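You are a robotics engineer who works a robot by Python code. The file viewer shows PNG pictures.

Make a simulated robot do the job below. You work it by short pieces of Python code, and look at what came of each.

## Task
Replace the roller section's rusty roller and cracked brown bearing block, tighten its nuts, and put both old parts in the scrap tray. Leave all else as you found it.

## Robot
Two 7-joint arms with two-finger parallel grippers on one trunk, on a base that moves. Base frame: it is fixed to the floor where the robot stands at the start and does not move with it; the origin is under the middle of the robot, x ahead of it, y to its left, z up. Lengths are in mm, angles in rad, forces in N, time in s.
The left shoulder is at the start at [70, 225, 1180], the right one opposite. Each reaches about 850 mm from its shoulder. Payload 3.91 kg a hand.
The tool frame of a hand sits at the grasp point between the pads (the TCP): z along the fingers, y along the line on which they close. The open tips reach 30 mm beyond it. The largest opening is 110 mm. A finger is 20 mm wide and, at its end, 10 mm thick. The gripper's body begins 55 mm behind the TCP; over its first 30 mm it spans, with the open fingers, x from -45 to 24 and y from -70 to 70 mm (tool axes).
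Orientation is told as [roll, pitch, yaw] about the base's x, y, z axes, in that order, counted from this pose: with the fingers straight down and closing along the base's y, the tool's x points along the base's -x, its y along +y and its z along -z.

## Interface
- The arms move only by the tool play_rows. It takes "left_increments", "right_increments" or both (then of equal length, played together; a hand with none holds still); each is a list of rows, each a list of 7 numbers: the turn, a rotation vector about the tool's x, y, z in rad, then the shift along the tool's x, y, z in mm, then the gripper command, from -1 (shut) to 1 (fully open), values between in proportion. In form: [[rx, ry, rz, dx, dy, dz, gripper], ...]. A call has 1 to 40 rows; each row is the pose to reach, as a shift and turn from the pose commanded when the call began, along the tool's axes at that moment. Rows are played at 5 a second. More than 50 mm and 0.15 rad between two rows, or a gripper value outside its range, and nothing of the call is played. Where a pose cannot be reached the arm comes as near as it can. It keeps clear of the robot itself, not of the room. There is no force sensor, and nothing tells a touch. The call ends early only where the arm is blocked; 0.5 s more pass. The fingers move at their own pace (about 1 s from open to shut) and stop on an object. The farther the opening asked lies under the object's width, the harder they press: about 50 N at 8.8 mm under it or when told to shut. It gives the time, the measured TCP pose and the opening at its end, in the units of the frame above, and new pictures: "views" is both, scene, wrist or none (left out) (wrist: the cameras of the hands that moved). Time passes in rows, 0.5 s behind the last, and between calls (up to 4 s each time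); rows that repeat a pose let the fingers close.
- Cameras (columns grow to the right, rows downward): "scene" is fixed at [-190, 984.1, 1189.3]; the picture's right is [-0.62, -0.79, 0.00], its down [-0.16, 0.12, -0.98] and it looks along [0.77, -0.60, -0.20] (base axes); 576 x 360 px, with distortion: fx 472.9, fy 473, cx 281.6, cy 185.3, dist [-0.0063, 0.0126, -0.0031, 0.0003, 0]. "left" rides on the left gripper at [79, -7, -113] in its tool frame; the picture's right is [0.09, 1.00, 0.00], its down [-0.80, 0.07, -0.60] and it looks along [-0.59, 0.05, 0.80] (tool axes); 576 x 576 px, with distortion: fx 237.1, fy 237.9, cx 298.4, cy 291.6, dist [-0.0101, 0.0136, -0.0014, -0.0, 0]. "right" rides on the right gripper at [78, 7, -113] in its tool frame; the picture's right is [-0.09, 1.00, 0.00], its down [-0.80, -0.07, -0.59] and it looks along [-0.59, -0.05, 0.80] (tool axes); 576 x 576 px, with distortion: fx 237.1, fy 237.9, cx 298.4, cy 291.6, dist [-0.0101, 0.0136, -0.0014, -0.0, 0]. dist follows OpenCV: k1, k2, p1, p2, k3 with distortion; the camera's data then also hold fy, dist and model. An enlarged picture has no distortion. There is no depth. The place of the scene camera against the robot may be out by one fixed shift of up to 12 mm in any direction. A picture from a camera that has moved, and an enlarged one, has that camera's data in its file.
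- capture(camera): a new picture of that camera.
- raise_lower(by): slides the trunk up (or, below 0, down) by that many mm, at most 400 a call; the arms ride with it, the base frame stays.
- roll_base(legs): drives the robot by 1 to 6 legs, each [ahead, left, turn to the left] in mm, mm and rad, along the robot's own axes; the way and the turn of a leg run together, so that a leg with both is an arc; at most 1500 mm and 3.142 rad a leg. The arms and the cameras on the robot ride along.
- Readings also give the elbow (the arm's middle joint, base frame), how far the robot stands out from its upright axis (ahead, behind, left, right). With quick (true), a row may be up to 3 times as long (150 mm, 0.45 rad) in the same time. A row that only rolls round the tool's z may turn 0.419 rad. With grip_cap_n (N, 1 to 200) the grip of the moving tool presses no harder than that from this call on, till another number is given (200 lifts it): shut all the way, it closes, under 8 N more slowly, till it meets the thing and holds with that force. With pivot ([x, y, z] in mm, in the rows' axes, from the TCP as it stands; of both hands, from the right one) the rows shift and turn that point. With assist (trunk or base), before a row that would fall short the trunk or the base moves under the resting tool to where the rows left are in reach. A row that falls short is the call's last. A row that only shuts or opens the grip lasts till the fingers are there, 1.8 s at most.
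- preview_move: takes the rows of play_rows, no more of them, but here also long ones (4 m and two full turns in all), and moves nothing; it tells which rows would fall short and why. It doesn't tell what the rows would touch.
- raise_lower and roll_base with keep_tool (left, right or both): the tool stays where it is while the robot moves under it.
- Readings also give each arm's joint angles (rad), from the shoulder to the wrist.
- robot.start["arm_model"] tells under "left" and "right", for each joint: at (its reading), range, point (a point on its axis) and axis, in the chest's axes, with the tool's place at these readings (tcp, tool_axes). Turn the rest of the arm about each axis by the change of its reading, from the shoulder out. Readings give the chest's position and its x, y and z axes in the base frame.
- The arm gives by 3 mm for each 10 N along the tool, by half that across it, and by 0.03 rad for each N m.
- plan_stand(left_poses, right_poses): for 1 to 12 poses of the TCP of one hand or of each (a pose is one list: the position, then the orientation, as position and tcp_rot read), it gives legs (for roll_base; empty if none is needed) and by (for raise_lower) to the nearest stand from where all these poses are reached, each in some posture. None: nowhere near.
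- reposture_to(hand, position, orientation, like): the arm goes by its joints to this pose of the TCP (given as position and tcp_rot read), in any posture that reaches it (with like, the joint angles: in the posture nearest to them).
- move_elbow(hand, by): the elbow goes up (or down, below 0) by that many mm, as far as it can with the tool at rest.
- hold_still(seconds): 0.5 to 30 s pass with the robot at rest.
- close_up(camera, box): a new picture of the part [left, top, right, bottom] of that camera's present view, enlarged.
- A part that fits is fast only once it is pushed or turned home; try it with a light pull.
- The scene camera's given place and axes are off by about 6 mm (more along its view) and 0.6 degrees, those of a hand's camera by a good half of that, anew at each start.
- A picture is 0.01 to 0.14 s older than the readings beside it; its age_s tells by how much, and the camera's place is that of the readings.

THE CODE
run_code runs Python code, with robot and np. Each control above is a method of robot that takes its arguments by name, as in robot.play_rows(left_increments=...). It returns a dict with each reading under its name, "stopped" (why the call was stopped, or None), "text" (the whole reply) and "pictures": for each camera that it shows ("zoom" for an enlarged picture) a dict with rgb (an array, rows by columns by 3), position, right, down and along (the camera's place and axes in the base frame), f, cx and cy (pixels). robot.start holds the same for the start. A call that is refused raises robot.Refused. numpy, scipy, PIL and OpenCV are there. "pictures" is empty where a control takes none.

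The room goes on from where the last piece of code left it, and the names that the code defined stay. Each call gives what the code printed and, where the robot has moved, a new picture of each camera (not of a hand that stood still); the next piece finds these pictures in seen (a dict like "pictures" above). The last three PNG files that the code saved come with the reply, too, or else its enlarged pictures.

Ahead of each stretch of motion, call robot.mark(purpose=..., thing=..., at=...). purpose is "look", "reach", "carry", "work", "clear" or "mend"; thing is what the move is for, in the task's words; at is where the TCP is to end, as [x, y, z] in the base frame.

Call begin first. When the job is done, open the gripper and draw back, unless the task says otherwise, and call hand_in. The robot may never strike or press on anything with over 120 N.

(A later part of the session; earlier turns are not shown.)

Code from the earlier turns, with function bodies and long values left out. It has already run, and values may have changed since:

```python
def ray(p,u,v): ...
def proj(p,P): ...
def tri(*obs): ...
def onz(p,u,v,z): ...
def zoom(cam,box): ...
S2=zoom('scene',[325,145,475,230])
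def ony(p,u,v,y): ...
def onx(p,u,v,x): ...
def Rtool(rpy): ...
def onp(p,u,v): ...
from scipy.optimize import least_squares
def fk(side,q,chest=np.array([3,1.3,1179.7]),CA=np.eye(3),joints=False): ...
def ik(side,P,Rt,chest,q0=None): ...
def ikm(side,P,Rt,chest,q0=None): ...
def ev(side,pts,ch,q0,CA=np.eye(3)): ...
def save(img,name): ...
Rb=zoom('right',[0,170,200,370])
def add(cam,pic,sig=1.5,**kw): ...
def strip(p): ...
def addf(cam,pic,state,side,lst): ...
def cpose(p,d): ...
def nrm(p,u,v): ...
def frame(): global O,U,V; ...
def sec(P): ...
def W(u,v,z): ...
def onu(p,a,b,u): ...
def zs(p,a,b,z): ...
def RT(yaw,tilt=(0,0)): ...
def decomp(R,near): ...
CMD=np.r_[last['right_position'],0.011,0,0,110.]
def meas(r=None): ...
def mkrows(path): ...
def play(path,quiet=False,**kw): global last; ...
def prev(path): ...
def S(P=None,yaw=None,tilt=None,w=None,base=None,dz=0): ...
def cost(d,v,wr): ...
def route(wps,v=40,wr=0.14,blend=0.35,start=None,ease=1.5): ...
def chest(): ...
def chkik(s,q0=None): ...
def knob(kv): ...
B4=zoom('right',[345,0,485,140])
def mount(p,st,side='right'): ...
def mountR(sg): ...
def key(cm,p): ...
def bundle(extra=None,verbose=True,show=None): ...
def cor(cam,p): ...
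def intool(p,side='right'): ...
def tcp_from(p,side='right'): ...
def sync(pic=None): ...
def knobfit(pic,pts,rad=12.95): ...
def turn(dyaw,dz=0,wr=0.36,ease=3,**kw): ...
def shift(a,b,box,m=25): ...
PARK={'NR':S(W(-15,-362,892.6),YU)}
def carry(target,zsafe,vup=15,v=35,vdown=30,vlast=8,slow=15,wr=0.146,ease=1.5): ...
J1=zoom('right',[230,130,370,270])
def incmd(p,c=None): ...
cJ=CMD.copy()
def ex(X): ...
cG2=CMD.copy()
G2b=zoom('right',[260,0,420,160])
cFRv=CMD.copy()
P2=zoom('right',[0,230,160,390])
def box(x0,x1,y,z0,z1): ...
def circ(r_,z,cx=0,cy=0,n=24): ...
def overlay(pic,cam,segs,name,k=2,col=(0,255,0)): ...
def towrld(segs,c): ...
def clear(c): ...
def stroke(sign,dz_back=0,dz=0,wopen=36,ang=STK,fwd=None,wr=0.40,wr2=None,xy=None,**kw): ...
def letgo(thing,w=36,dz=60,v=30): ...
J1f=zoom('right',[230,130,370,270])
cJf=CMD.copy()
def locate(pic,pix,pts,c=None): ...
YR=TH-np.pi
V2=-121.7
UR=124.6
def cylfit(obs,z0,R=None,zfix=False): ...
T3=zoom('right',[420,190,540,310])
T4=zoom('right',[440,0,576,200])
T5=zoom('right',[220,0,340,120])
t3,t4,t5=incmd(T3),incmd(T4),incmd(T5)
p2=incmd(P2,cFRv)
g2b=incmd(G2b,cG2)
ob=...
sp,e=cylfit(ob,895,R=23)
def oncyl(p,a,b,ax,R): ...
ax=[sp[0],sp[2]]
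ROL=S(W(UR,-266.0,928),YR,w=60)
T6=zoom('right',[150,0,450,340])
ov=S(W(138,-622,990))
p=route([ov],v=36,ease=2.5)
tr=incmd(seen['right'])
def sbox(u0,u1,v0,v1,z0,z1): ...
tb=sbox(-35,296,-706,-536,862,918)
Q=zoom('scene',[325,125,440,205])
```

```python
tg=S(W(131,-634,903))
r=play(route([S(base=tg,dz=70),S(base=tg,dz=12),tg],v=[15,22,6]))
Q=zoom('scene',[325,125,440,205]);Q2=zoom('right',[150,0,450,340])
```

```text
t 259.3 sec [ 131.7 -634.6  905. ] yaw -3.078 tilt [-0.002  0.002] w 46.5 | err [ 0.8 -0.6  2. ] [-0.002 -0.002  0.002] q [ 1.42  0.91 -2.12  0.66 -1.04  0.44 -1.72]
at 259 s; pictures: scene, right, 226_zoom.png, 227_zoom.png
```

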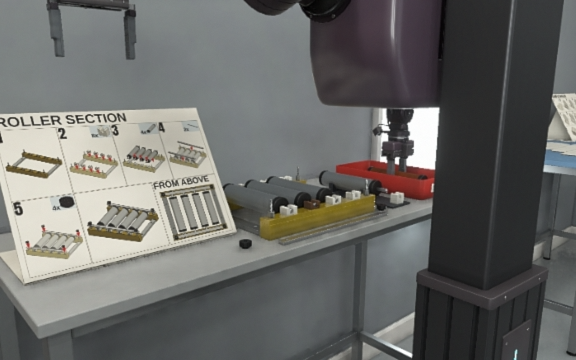

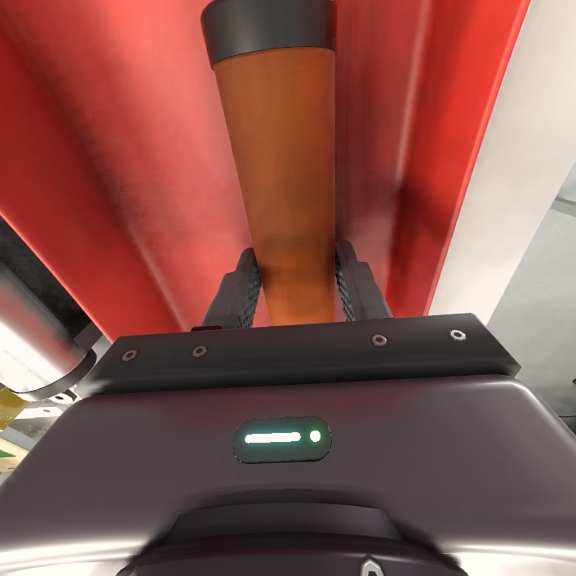

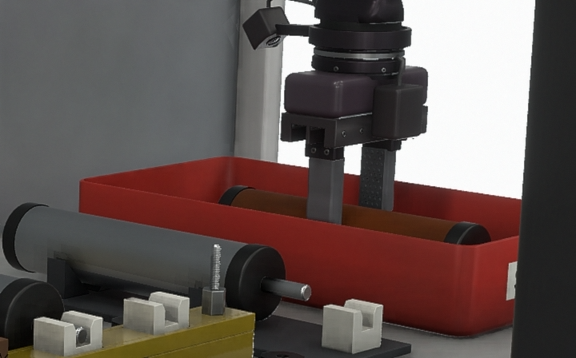

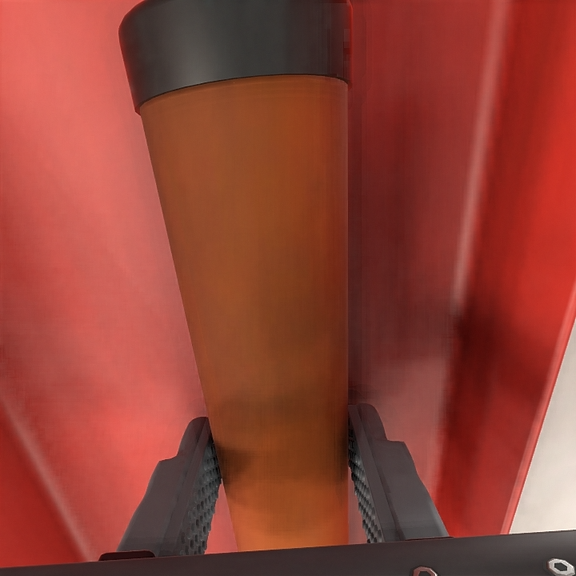

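```python
letgo('rusty roller',60,62)
SP=S(W(154.6,-433,910.5),YR,w=62)
robot.mark(purpose='reach',thing='new roller',at=list(SP[:3]))
a_=S();a_[2]=972
b_=S(base=SP);b_[2]=972
r=play(route([a_,b_,S(base=b_,dz=-10)],v=[20,35,15]))
T1=zoom('right',[200,180,400,380]);T2=zoom('right',[150,0,450,300])
```

```text
t 264.2 sec [ 154.7 -432.1  962.8] yaw -3.078 tilt [ 0.002 -0.001] w 61.3 | err [-0.   0.9  0.8] [-0.002  0.002 -0.001] q [ 1.63  0.98 -1.99  1.4  -1.2   0.09 -1.19]
at 264 s; pictures: scene, right, 231_zoom.png, 232_zoom.png
```

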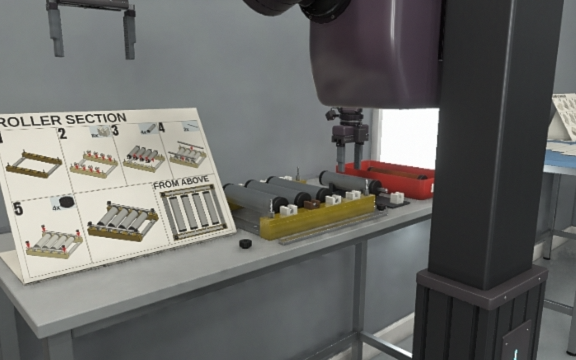

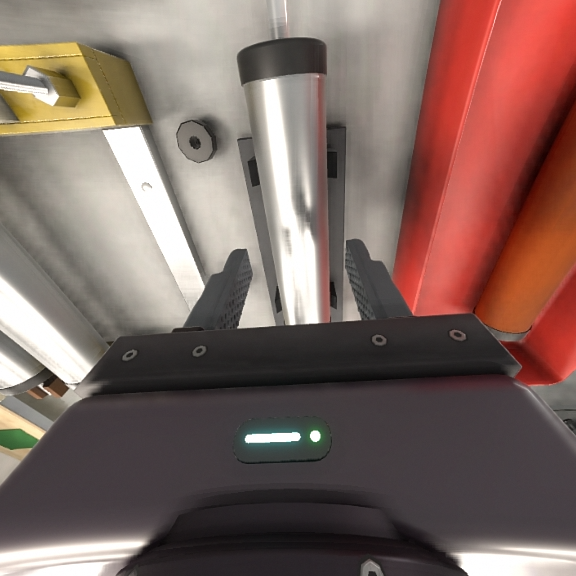

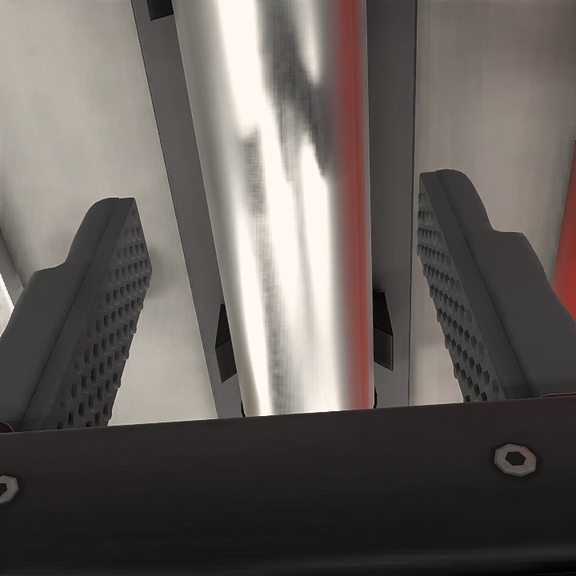

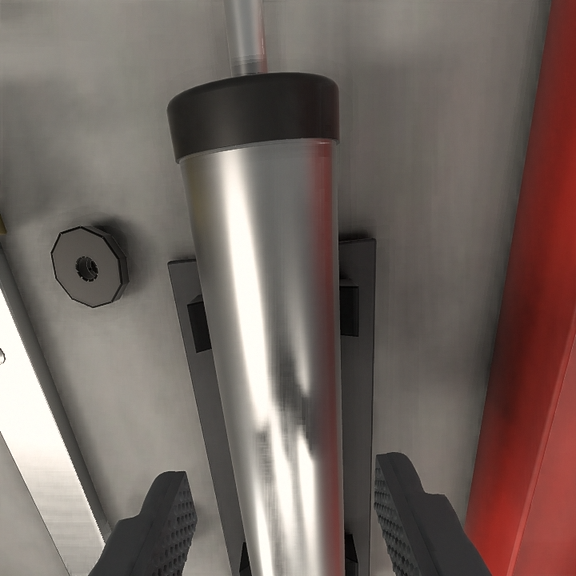

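```python
SP=S(W(154.8,-433.3,910.5),YR,w=60)
r=play(route([S(base=SP,dz=20),SP],v=[22,15])+[S(base=SP,w=0)])
T8=zoom('right',[150,0,450,340]);print('vs rusty grip',shift(T6,T8,(130,10,345,70)))
robot.mark(purpose='carry',thing='new roller',at=list(ROL[:3]))
up=S();up[2]=992
ov=S(base=ROL,w=0);ov[2]=992
hv=S(base=ROL,w=0,dz=18)
r=play(route([S(dz=12),up,ov,hv],v=[10,25,28,18]))
T9=zoom('right',[150,0,450,340]);TA=zoom('scene',[335,178,380,215]);TB=zoom('scene',[275,155,320,190])
```

```text
t 266.6 sec [ 154.5 -431.9  912.5] yaw -3.080 tilt [-0.001  0.001] w 46.5 | err [-0.4  1.4  2. ] [-0.004 -0.001  0.001] q [ 1.56  0.92 -2.07  1.33 -1.08  0.11 -1.18]
vs rusty grip (0.23, 7.95, 0.94)
t 270.1 sec [ 124.8 -265.3  947.7] yaw -3.080 tilt [-0.001  0.001] w 46.5 | err [0.1 0.7 1.7] [-0.004 -0.001  0.001] q [ 1.63  0.76 -2.02  1.7  -1.16 -0.01 -0.7 ]
at 270 s; pictures: scene, right, 237_zoom.png, 238_zoom.png, 239_zoom.png
```

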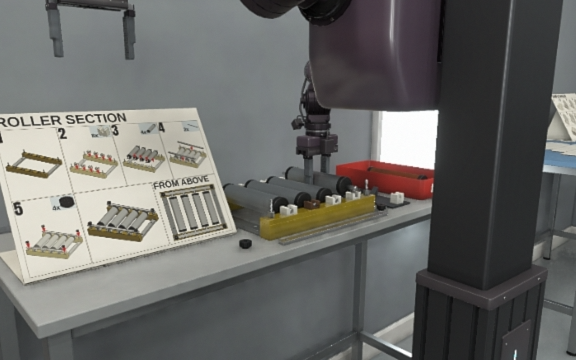

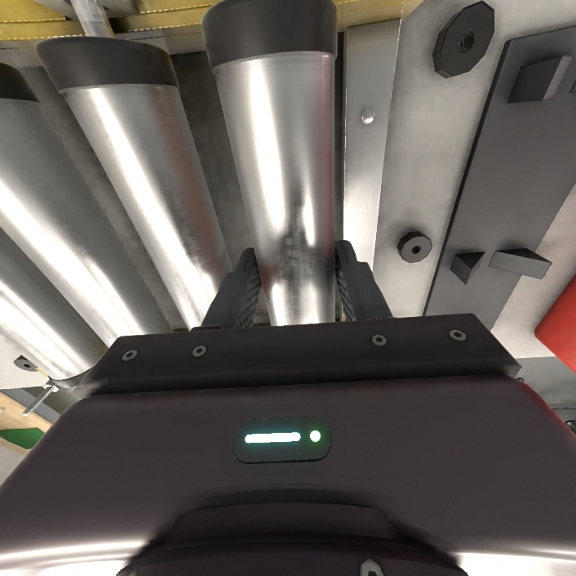

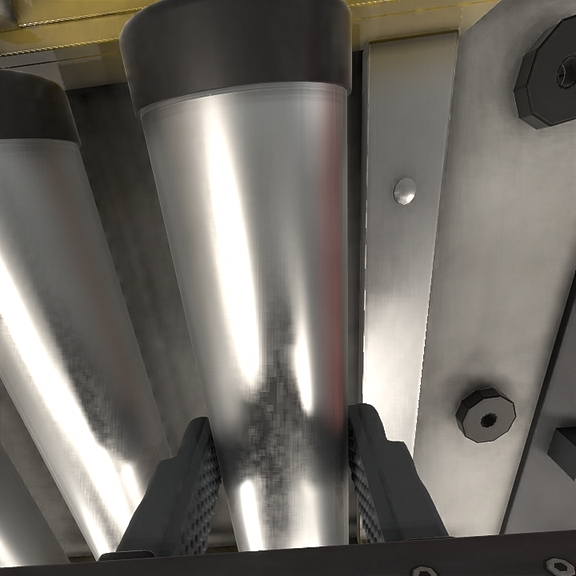

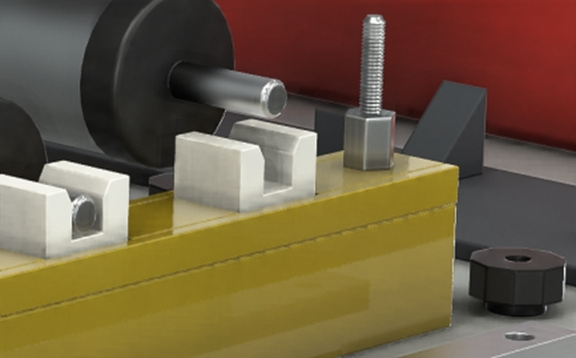

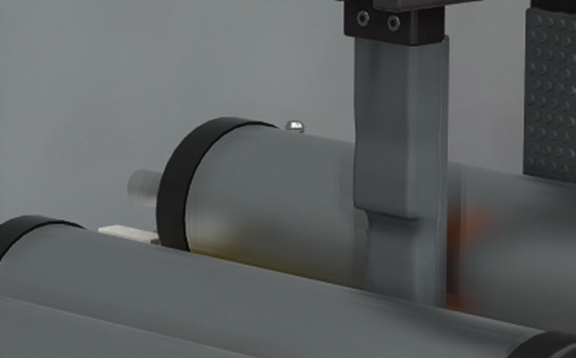

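```python
tg=S(W(UR+1.0,-266.5,927.3),YR,w=0)
r=play(route([S(base=tg,dz=11),tg],v=[6,5]))
TA=zoom('scene',[320,178,380,215]);T9=zoom('right',[0,0,450,340])
```

```text
t 271.3 sec [ 124.7 -265.5  927.2] yaw -3.080 tilt [-0.001  0.001] w 46.5 | err [-0.9  1.  -0.1] [-0.004 -0.001  0.001] q [ 1.59  0.74 -2.03  1.66 -1.13 -0.03 -0.71]
at 271 s; pictures: scene, right, 242_zoom.png, 243_zoom.png
```

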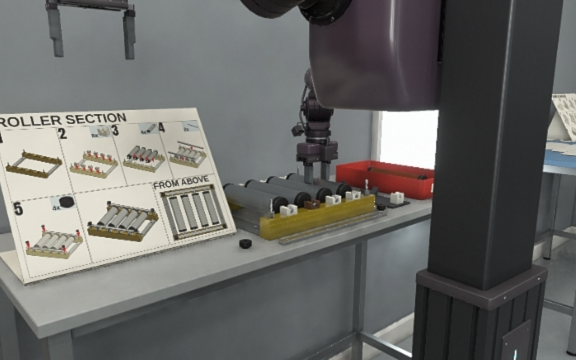

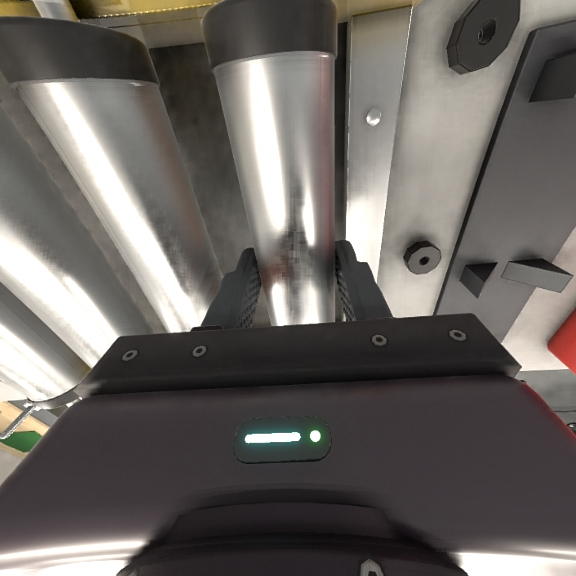

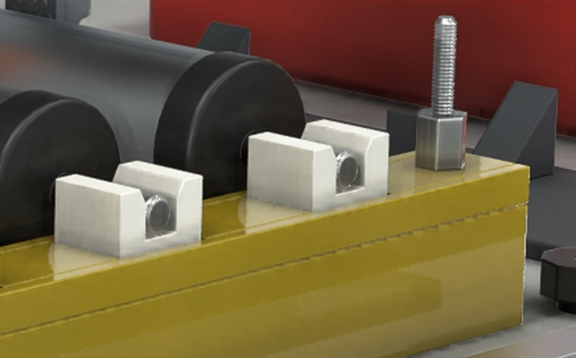

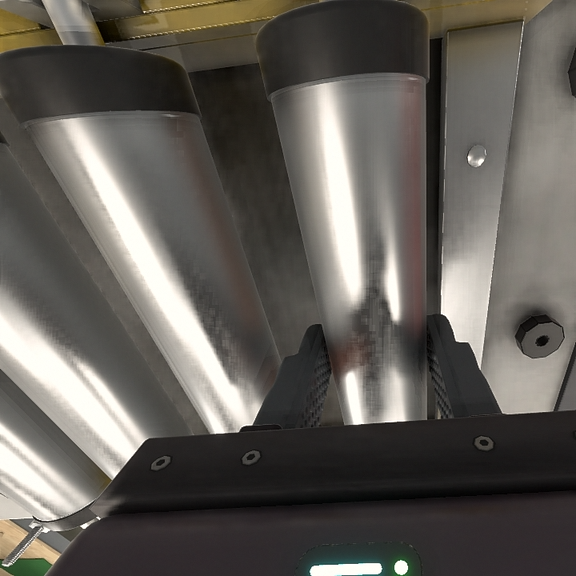

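```python
letgo('new roller',59,52)
ROL2=S(W(UR,-121.9,928),YR,w=59)
robot.mark(purpose='reach',thing='roller on the cracked block',at=list(ROL2[:3]))
a_=S();a_[2]=985
b_=S(base=ROL2);b_[2]=985
r=play(route([a_,b_,S(base=b_,dz=-8)],v=[15,32,15]))
T1=zoom('right',[200,180,400,380]);T2=zoom('right',[150,0,576,300])
```

```text
t 275.5 sec [ 124.5 -120.8  979.4] yaw -3.080 tilt [-0.001  0.001] w 58.2 | err [-0.2  1.1  2.4] [-0.004 -0.001  0.001] q [ 1.65  0.39 -1.94  1.65 -1.23  0.05 -0.37]
at 276 s; pictures: scene, right, 247_zoom.png, 248_zoom.png
```

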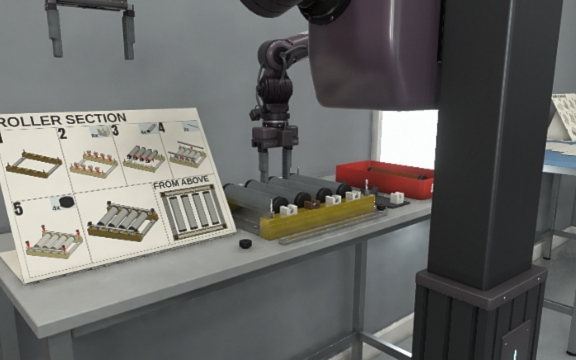

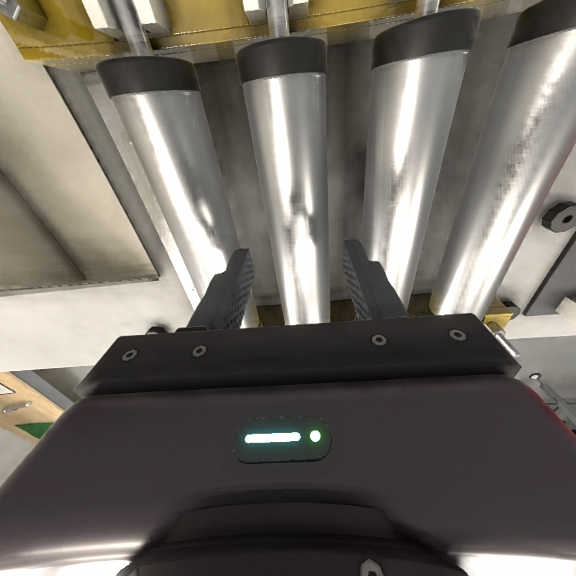

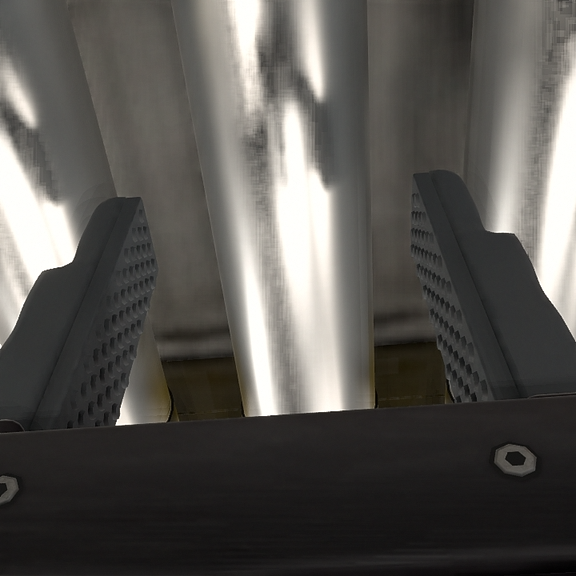

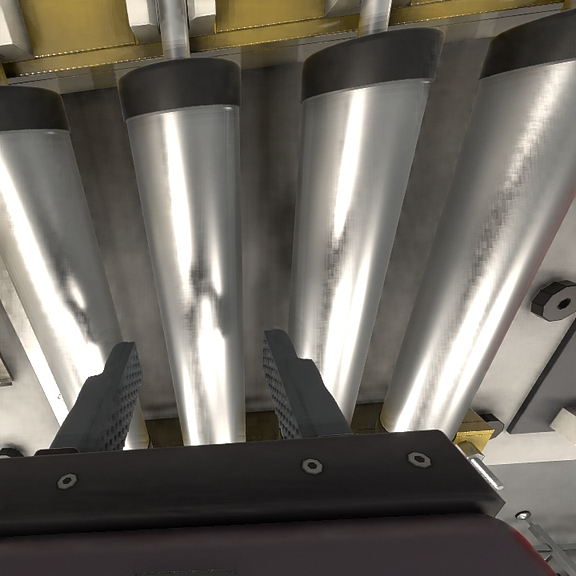

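```python
ROL2=S(W(UR,-122.4,928),YR,w=58)
r=play(route([S(base=ROL2,dz=20),ROL2],v=[20,14])+[S(base=ROL2,w=0)])
T10=zoom('right',[150,0,450,340]);print('vs rusty grip',shift(T6,T10,(130,10,345,70)))
PARK['rol']=S(base=SP,w=0);PARK['rol'][2]=909.8
robot.mark(purpose='carry',thing='roller on the cracked block',at=list(PARK['rol'][:3]))
up=S();up[2]=994
ov=S(base=PARK['rol']);ov[2]=994
r=play(route([S(dz=14),up,ov,S(base=PARK['rol'],dz=16),PARK['rol']],v=[9,25,36,24,7]))
T11=zoom('right',[150,0,450,340]);TA=zoom('scene',[290,160,410,225])
```

```text
t 278.2 sec [ 125.1 -122.2  927. ] yaw -3.078 tilt [-0.001 -0.001] w 46.5 | err [ 0.5  0.2 -1. ] [-0.002 -0.001 -0.001] q [ 1.56  0.37 -1.99  1.58 -1.15 -0.02 -0.41]
vs rusty grip (4.63, -1.41, 0.94)
t 282.3 sec [ 155.6 -432.5  911.9] yaw -3.078 tilt [0.003 0.   ] w 46.5 | err [0.8 0.9 2.1] [-0.002  0.003  0.   ] q [ 1.62  0.9  -2.18  1.34 -1.02  0.16 -1.15]
at 282 s; pictures: scene, right, 251_zoom.png, 253_zoom.png, 254_zoom.png
```

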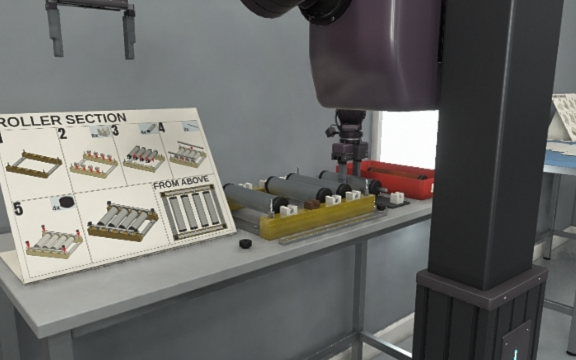

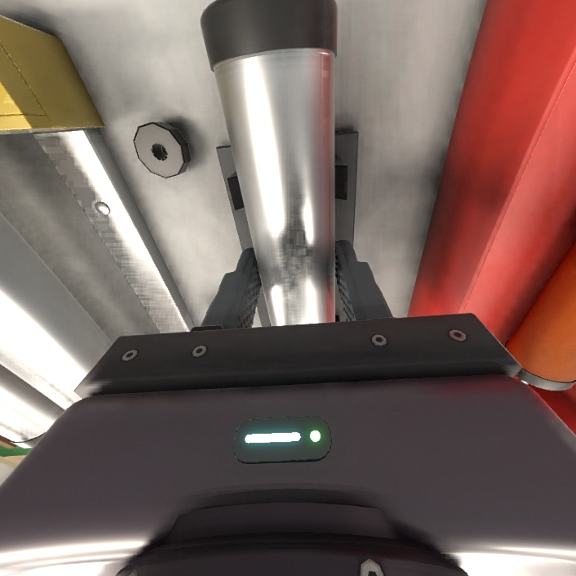

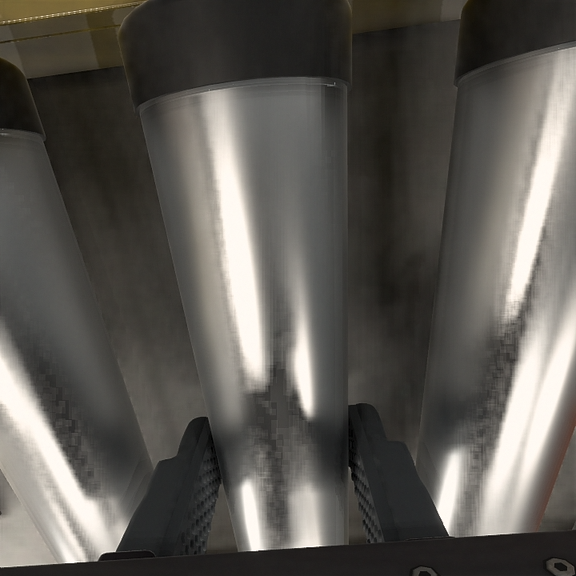

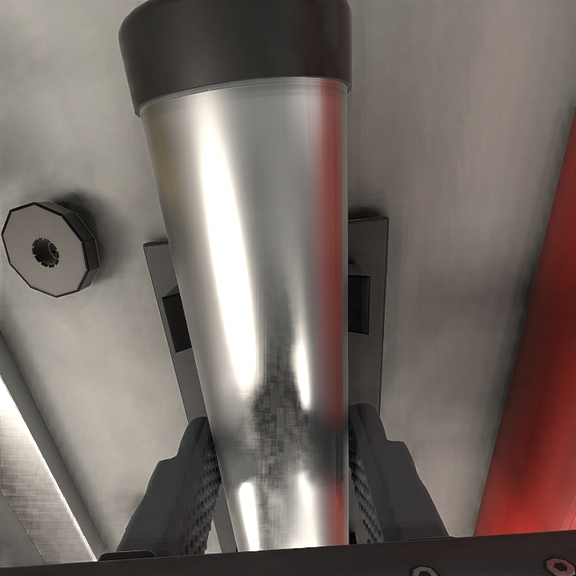

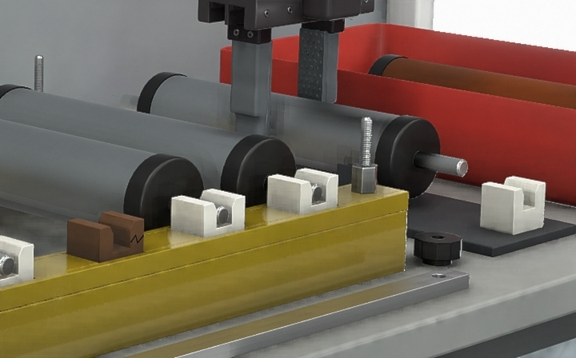

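```python
cRp=CMD.copy()
letgo('roller on the cracked block',60,62)
BLK=S(W(-0.4,-121.8,936),YR,w=42)
robot.mark(purpose='reach',thing='cracked brown bearing block',at=list(BLK[:3]))
a_=S();a_[2]=992
b_=S(base=BLK);b_[2]=992
r=play(route([a_,b_,S(base=BLK,dz=24)],v=[22,36,18]))
U1=zoom('right',[240,200,360,320])
```

```text
t 287.6 sec [  -1.2 -121.8  960.1] yaw -3.080 tilt [ 0.002 -0.001] w 41.8 | err [-0.8 -0.   0.1] [-0.004  0.002 -0.001] q [ 1.63  0.49 -1.98  2.09 -1.21 -0.15 -0.06]
at 288 s; pictures: scene, right, 258_zoom.png
```

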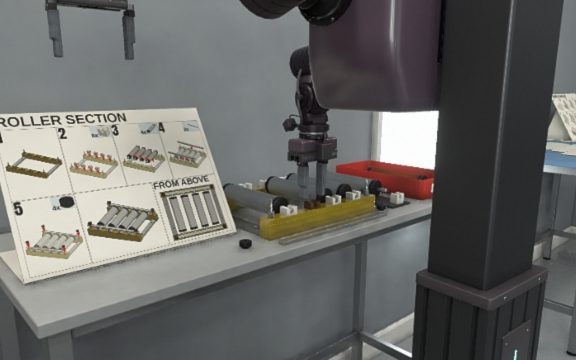

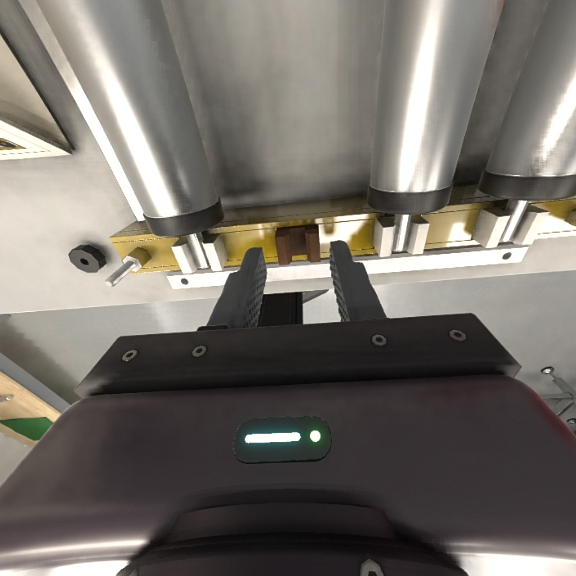

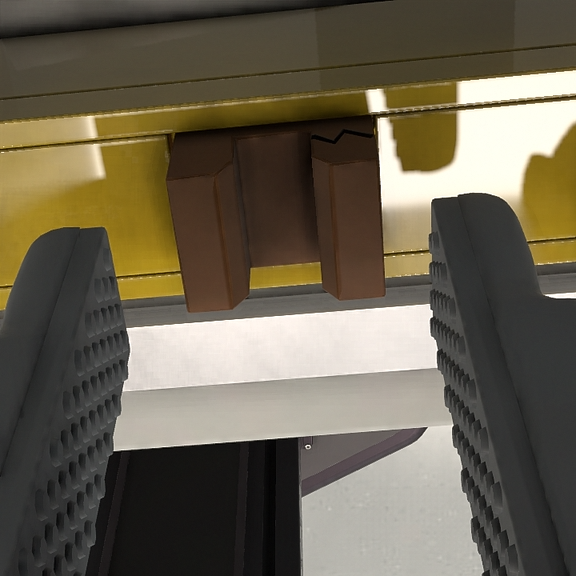

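```python
def blockfit(pic,pix,L=30.0,Wd=22.0,z=None):
    """pix: far-left, near-left, far-right, near-right top corners; returns tool x,y,z,angle"""
    t=intool(pic);loc=np.array([(Wd/2,-L/2),(-Wd/2,-L/2),(Wd/2,L/2),(-Wd/2,L/2)])
    def f(x):
        c,s=np.cos(x[3]),np.sin(x[3]);P=loc@np.array([[c,s],[-s,c]])+x[:2]
        return np.r_[(proj(t,np.c_[P,np.full(4,x[2])])-np.array(pix)).ravel(),0 if z is None else (x[2]-z)*10]
    s=least_squares(f,[0,0,30,0]);return s.x.round(3),np.abs(s.fun).max().round(1)
px=[(166,180),(188,311),(380,160),(385,296)]
print(blockfit(U1,px),blockfit(U1,px,z=41.6))
cU1=CMD.copy()
r=play(route([BLK],v=10)+[S(base=BLK,w=0)])
U2=zoom('right',[240,200,360,320]);U3=zoom('scene',[290,180,335,215])
robot.mark(purpose='carry',thing='cracked brown bearing block',at=list(W(20,-575,900)))
r=play(route([S(dz=6),S(dz=18)],v=[4,6]))
U4=zoom('right',[240,200,360,320]);U5=zoom('scene',[290,180,335,215])
```

```text
(array([-0.752,  0.598, 42.837, -0.001]), np.float64(1.8)) (array([-0.175,  0.651, 41.632, -0.001]), np.float64(2.4))
t 289.6 sec [   0.5 -122.5  937.8] yaw -3.080 tilt [ 0.    -0.001] w 28.7 | err [ 0.9 -0.6  1.8] [-0.004  0.    -0.001] q [ 1.58  0.48 -2.01  2.05 -1.17 -0.2  -0.09]
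t 290.9 sec [   0.9 -121.6  955.5] yaw -3.082 tilt [0. 0.] w 28.7 | err [1.3 0.3 1.5] [-0.006  0.     0.   ] q [ 1.61  0.48 -1.98  2.08 -1.21 -0.16 -0.06]
at 291 s; pictures: scene, right, 262_zoom.png, 264_zoom.png, 265_zoom.png
```

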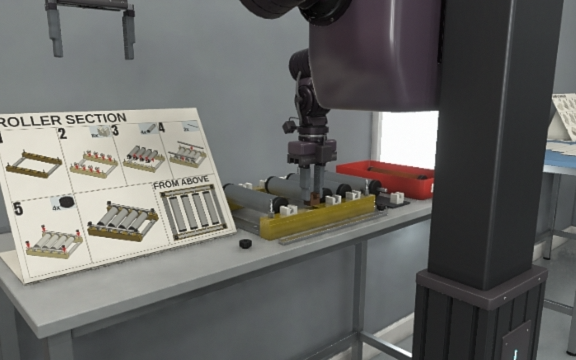

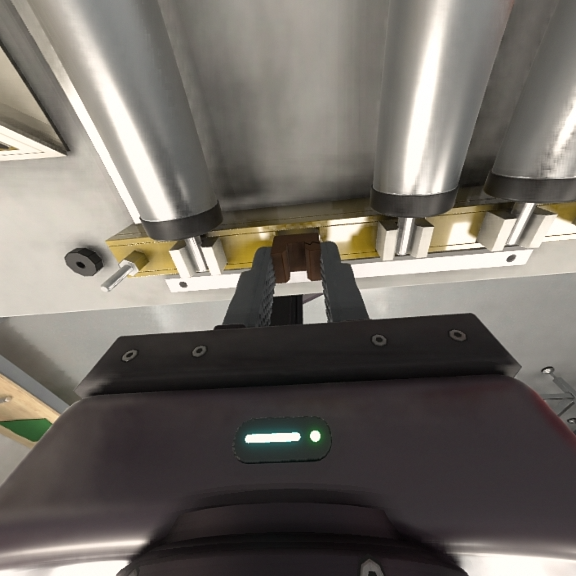

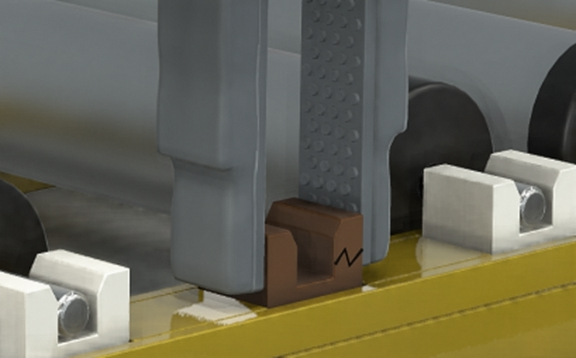

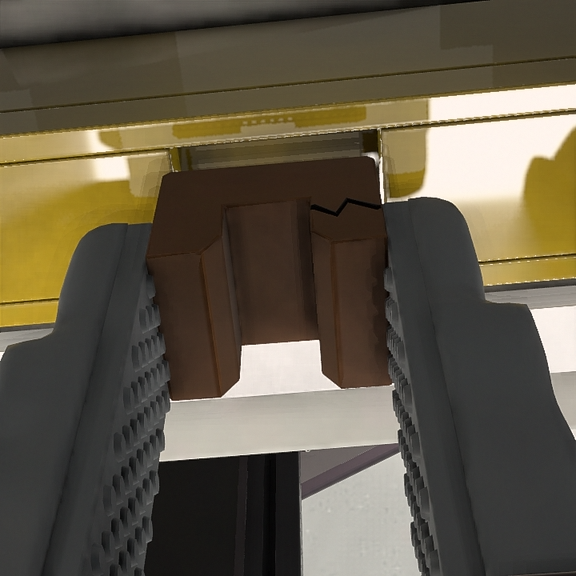

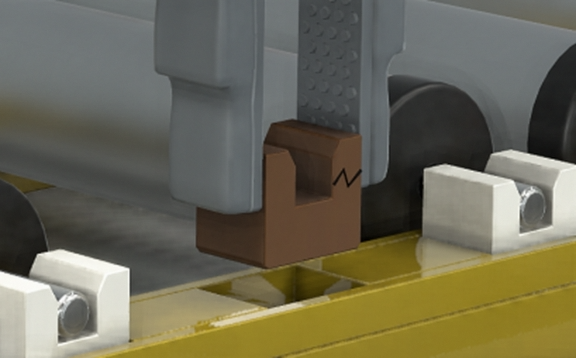

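```python
cU4=CMD.copy();U4full=seen['right']
tg=S(W(8,-577,908.3))
up=S();up[2]=997
ov=S(base=tg);ov[2]=992
p=route([up,ov,S(base=tg,dz=45)],v=[22,40,25],ease=2);pr=prev(p+[tg])
if 'every row' in pr['text']:
    r=play(p)
```

```text
every row is in reach
t 295.3 sec [   9.2 -575.   954.1] yaw -3.080 tilt [0. 0.] w 28.7 | err [1.1 2.1 0.8] [-0.004  0.     0.   ] q [ 1.68  1.51 -2.04  1.55 -1.21  0.01 -1.58]
at 295 s; pictures: scene, right
```

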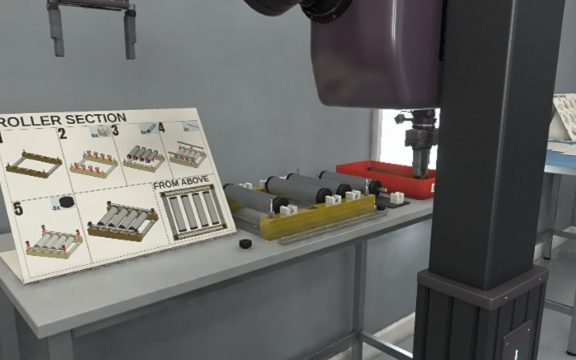

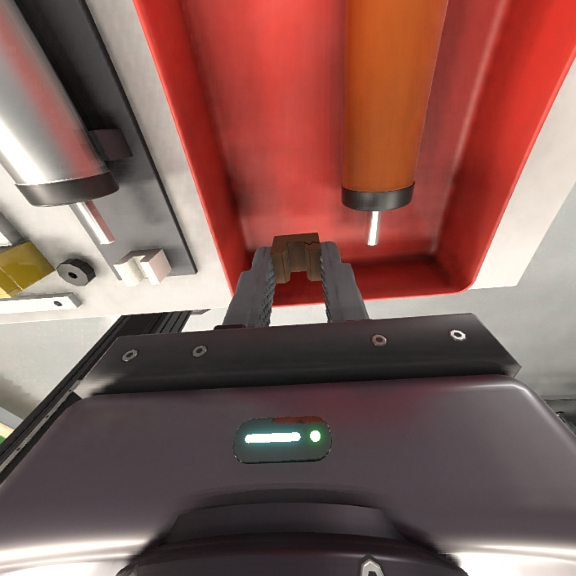

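```python
r=play(route([S(base=tg,dz=12),tg],v=[20,6]))
V1=zoom('right',[200,160,420,380])
letgo('cracked brown bearing block',42,55)
SB=S(W(-10.6,-438.4,909),YR,w=42)
robot.mark(purpose='reach',thing='new bearing block',at=list(SB[:3]))
a_=S();a_[2]=968
b_=S(base=SB);b_[2]=968
r=play(route([a_,b_,S(base=SB,dz=24)],v=[15,32,18]))
V2p=zoom('right',[240,200,360,320])
```

```text
t 297.0 sec [   7.5 -577.6  909.3] yaw -3.082 tilt [0. 0.] w 28.7 | err [-0.5 -0.6  1. ] [-0.006  0.     0.   ] q [ 1.57  1.45 -2.09  1.49 -1.05  0.04 -1.57]
t 300.7 sec [ -10.6 -438.8  934.1] yaw -3.082 tilt [-0.001 -0.   ] w 42.7 | err [-0.  -0.4  1.1] [-0.006 -0.001 -0.   ] q [ 1.53  1.47 -1.97  1.95 -1.16 -0.17 -1.18]
at 301 s; pictures: scene, right, 271_zoom.png, 274_zoom.png
```

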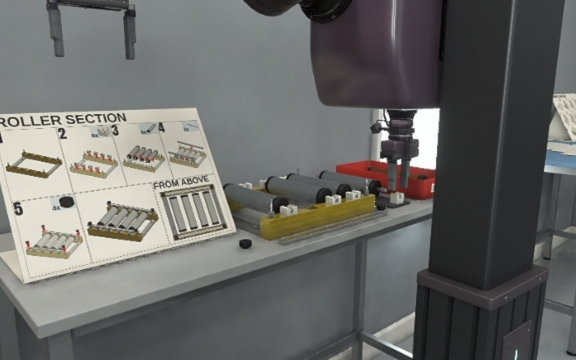

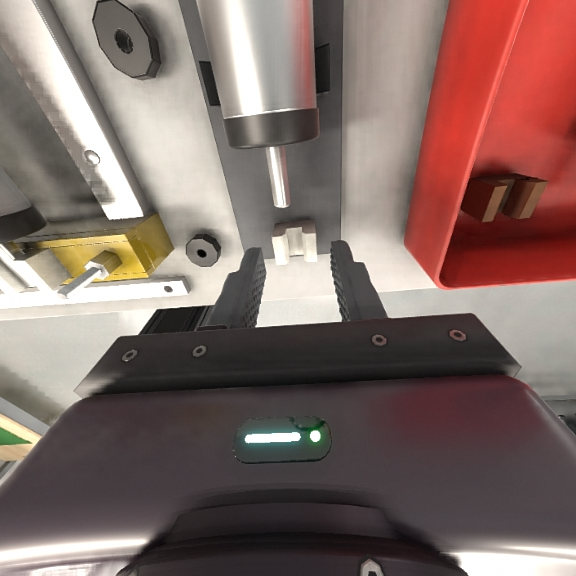

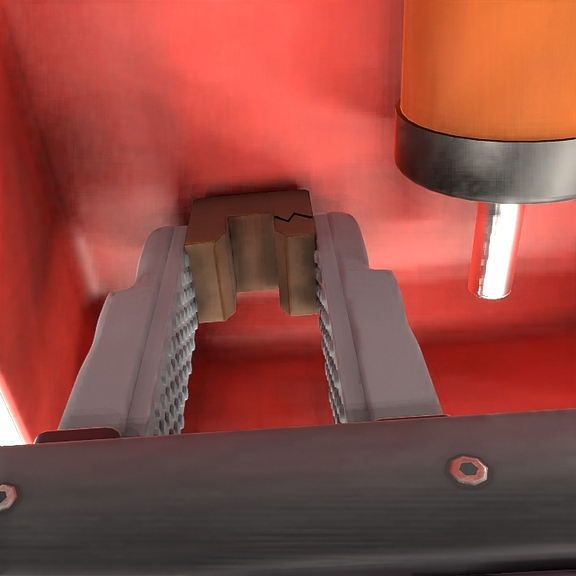

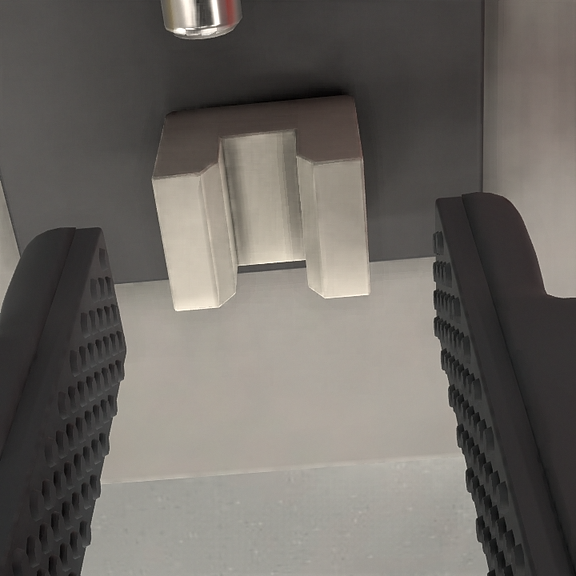

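```python
px=[(152,179),(175,310),(362,158),(369,295)]
bf,e=blockfit(V2p,px);print(bf,e,blockfit(V2p,px,z=43))
off=RT(CMD[3])@np.r_[bf[0]+0.6,bf[1],0];print(sec(O+off))
SB=S(base=SB,P=SB[:3]+off*[1,1,0])
r=play(route([SB],v=10)+[S(base=SB,w=0)])
W1=zoom('right',[240,200,360,320])
robot.mark(purpose='carry',thing='new bearing block',at=list(BLK[:3]))
up=S();up[2]=998
hv=S(base=BLK,w=0,dz=18);ov=S(base=hv);ov[2]=998
r=play(route([S(dz=15),up,ov,hv],v=[14,28,36,16]))
W4=zoom('right',[240,200,360,320]);W5=zoom('scene',[290,180,335,215])
```

```text
[-1.162 -1.708 44.512 -0.005] 1.2 (array([-0.459, -1.621, 43.038, -0.005]), np.float64(1.8))
[-0.562  1.708  0.   ]
t 302.8 sec [ -10.3 -436.9  911.7] yaw -3.082 tilt [0.001 0.001] w 28.7 | err [ 0.9 -0.1  2.7] [-0.006  0.001  0.001] q [ 1.48  1.44 -2.    1.92 -1.08 -0.18 -1.18]
t 307.2 sec [  -0.1 -122.6  952.9] yaw -3.082 tilt [0.001 0.001] w 28.7 | err [ 0.3 -0.7 -1.1] [-0.006  0.001  0.001] q [ 1.6   0.48 -2.    2.07 -1.19 -0.17 -0.08]
at 307 s; pictures: scene, right, 277_zoom.png, 279_zoom.png, 280_zoom.png
```

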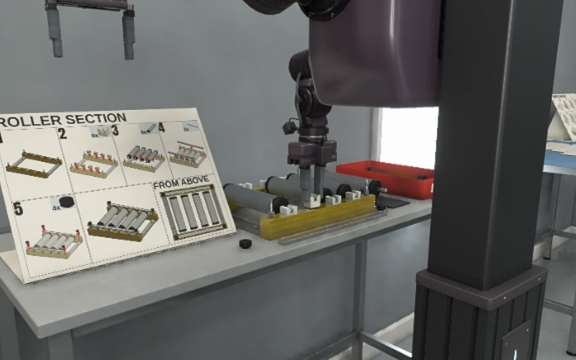

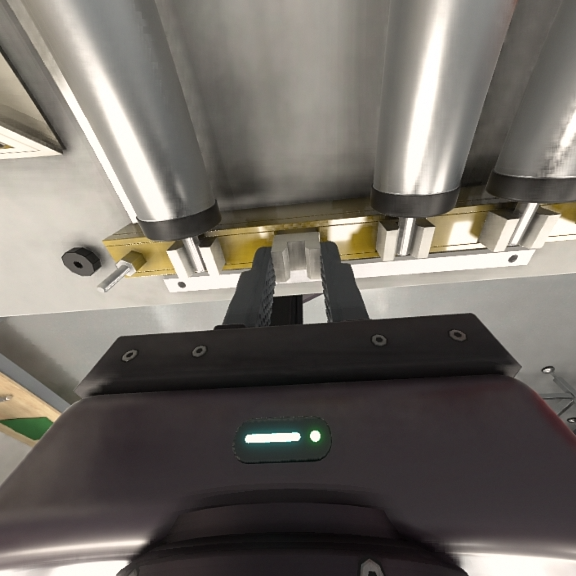

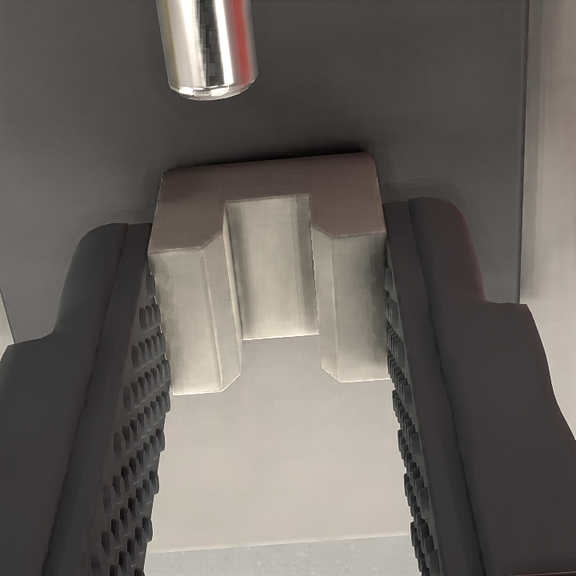

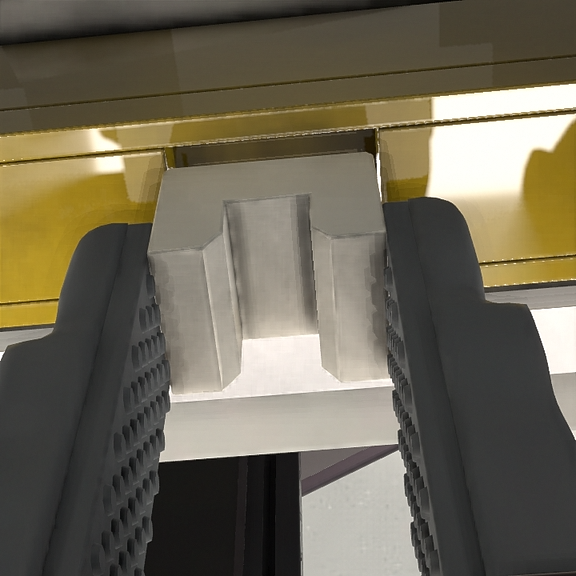

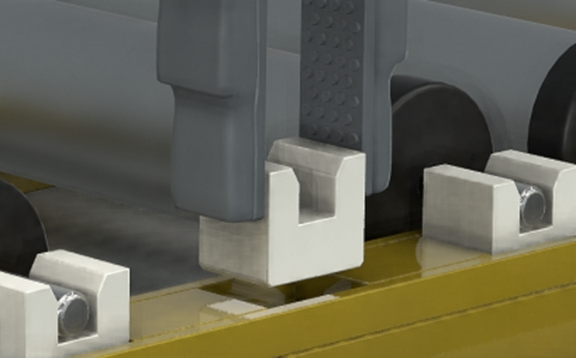

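```python
print('new',blockfit(W4,[(148,250),(171,394),(386,231),(390,379)]),'brown',blockfit(U4,[(147,256),(171,400),(388,237),(391,384)]))
t=intool(W4)
for z in (47.5,48.6,49.7): print(z,'pocket',onz(t,164,148,z).round(2),onz(t,379,128,z).round(2))
print('pocket ref',onz(t,170,146,51.2).round(2),onz(t,381,128,51.2).round(2))
print('block bottom',onz(t,163,170,46).round(2),onz(t,375,152,46).round(2))
a=zoom('right',[268,218,328,278]);b=zoom('scene',[298,192,328,212])
```

```text
new (array([-0.703, -0.172, 20.595,  0.009]), np.float64(0.8)) brown (array([-0.825, -0.112, 19.308,  0.008]), np.float64(0.9))
47.5 pocket [ 12.85 -14.81  47.5 ] [13.   16.05 47.5 ]
48.6 pocket [ 12.42 -14.97  48.6 ] [12.57 16.11 48.6 ]
49.7 pocket [ 11.98 -15.13  49.7 ] [12.13 16.17 49.7 ]
pocket ref [ 11.61 -14.42  51.2 ] [11.51 16.54 51.2 ]
block bottom [ 10.18 -15.24  46.  ] [10.1  15.26 46.  ]
at 307 s; pictures: 282_zoom.png, 283_zoom.png
```

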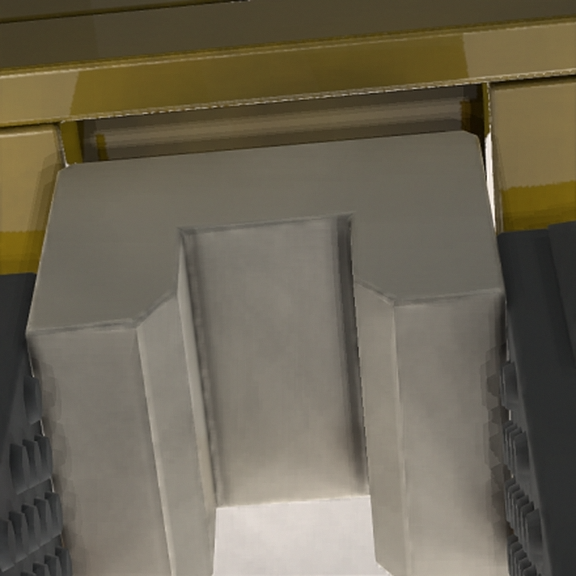

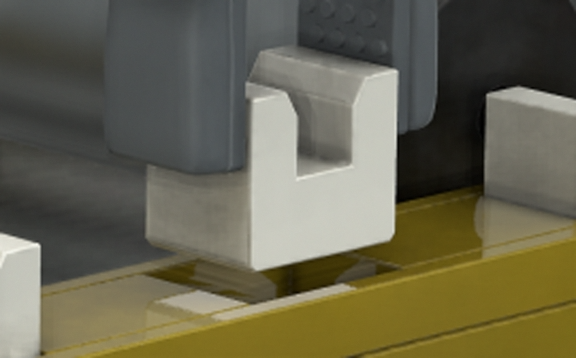

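```python
robot.mark(purpose='work',thing='new bearing block',at=list(W(0.7,-122.3,937)))
tg=S(W(0.7,-122.3,944.5))
r=play(route([S(base=tg,dz=8),tg],v=[2,3],ease=1))
W6=zoom('right',[240,200,360,320]);W7=zoom('scene',[290,180,335,215])
```

```text
t 308.5 sec [   0.5 -121.6  945.1] yaw -3.080 tilt [-0.     0.003] w 28.7 | err [-0.2  0.7  0.6] [-0.004 -0.     0.003] q [ 1.58  0.48 -2.01  2.05 -1.18 -0.18 -0.1 ]
at 309 s; pictures: scene, right, 285_zoom.png, 286_zoom.png
```

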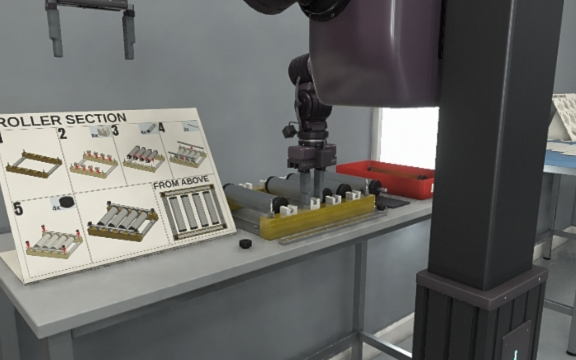

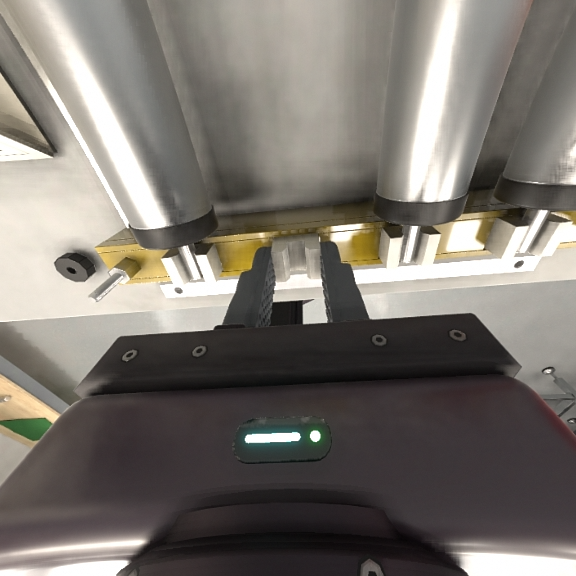

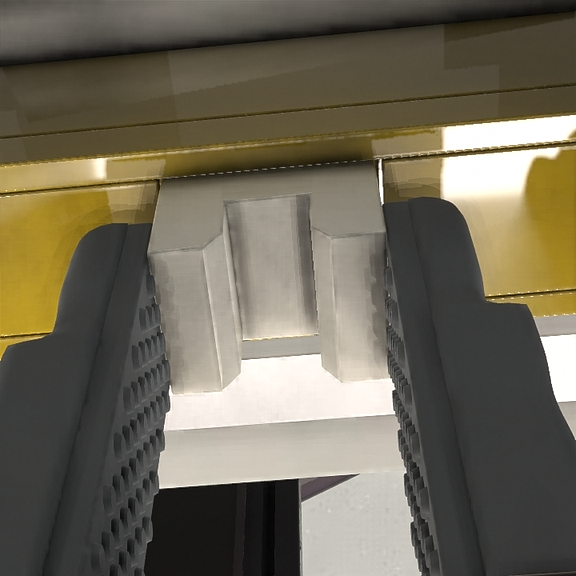

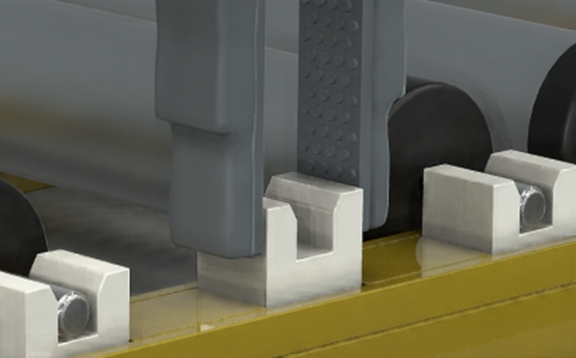

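```python
tg=S(W(0.6,-122.2,936))
r=play(route([tg],v=3,ease=1))
W6=zoom('right',[240,200,360,320]);W7=zoom('scene',[290,180,335,215])
print('fingers vs brown seated',shift(U3,W7,(165,130,262,280)))
```

```text
t 309.5 sec [   0.7 -120.5  939.4] yaw -3.080 tilt [-0.002  0.001] w 28.7 | err [0.  1.7 3.4] [-0.004 -0.002  0.001] q [ 1.57  0.47 -2.02  2.03 -1.17 -0.2  -0.1 ]
fingers vs brown seated (-1.8, -8.37, 0.95)
at 310 s; pictures: scene, right, 289_zoom.png, 290_zoom.png
```

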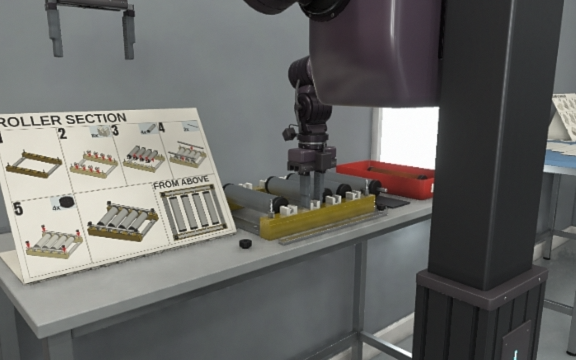

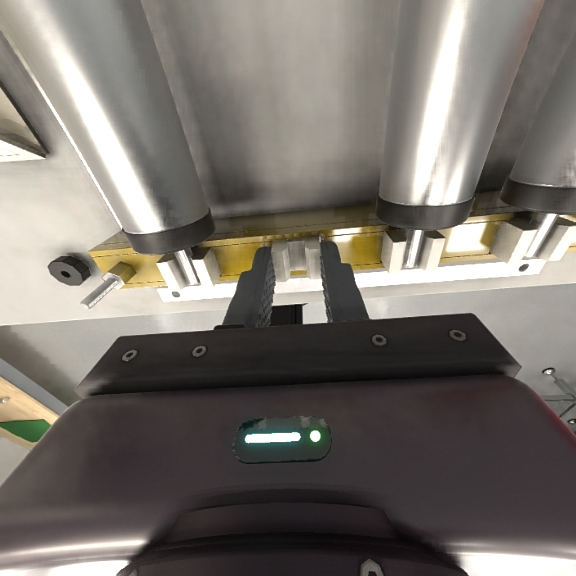

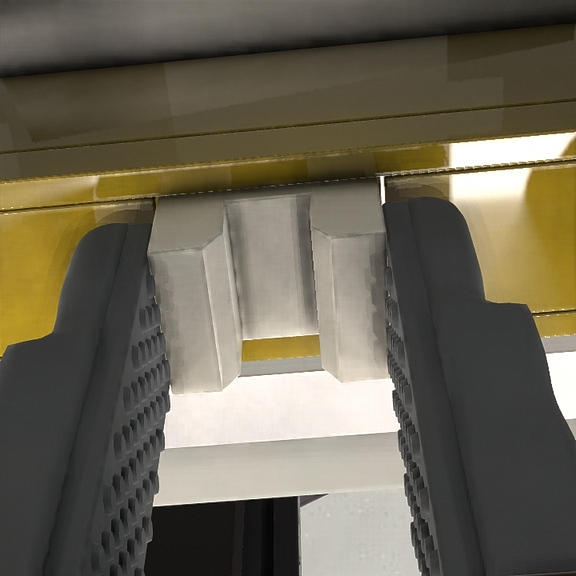

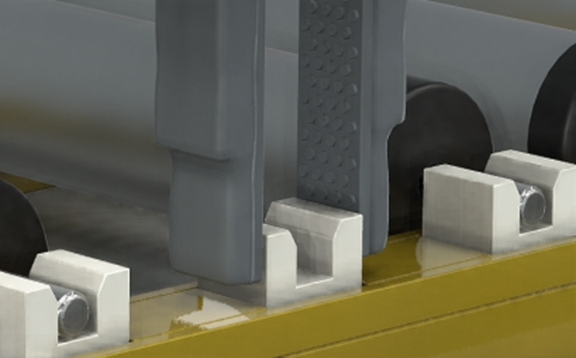

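```python
r=play(route([S(dz=-5)],v=3,ease=1))
W8=zoom('scene',[290,180,335,215]);print('block after press',shift(W7,W8,(275,200,365,290)))
t2=S();t2[2]=941.8
r=play(route([t2],v=4,ease=1))
W9=zoom('scene',[290,180,335,215]);print('block under pull',shift(W7,W9,(275,200,365,275)))
```

```text
t 310.2 sec [   0.7 -120.4  939.3] yaw -3.079 tilt [-0.004 -0.001] w 28.7 | err [0.  1.8 8.3] [-0.003 -0.004 -0.001] q [ 1.57  0.47 -2.02  2.03 -1.17 -0.2  -0.11]
block after press (-0.08, 0.64, 0.99)
t 311.5 sec [   1.7 -121.8  942.2] yaw -3.079 tilt [-0.     0.004] w 28.7 | err [1.1 0.5 0.4] [-0.003 -0.     0.004] q [ 1.57  0.48 -2.01  2.04 -1.17 -0.19 -0.1 ]
block under pull (-0.29, -12.13, 0.99)
at 311 s; pictures: scene, 293_zoom.png, 295_zoom.png
```

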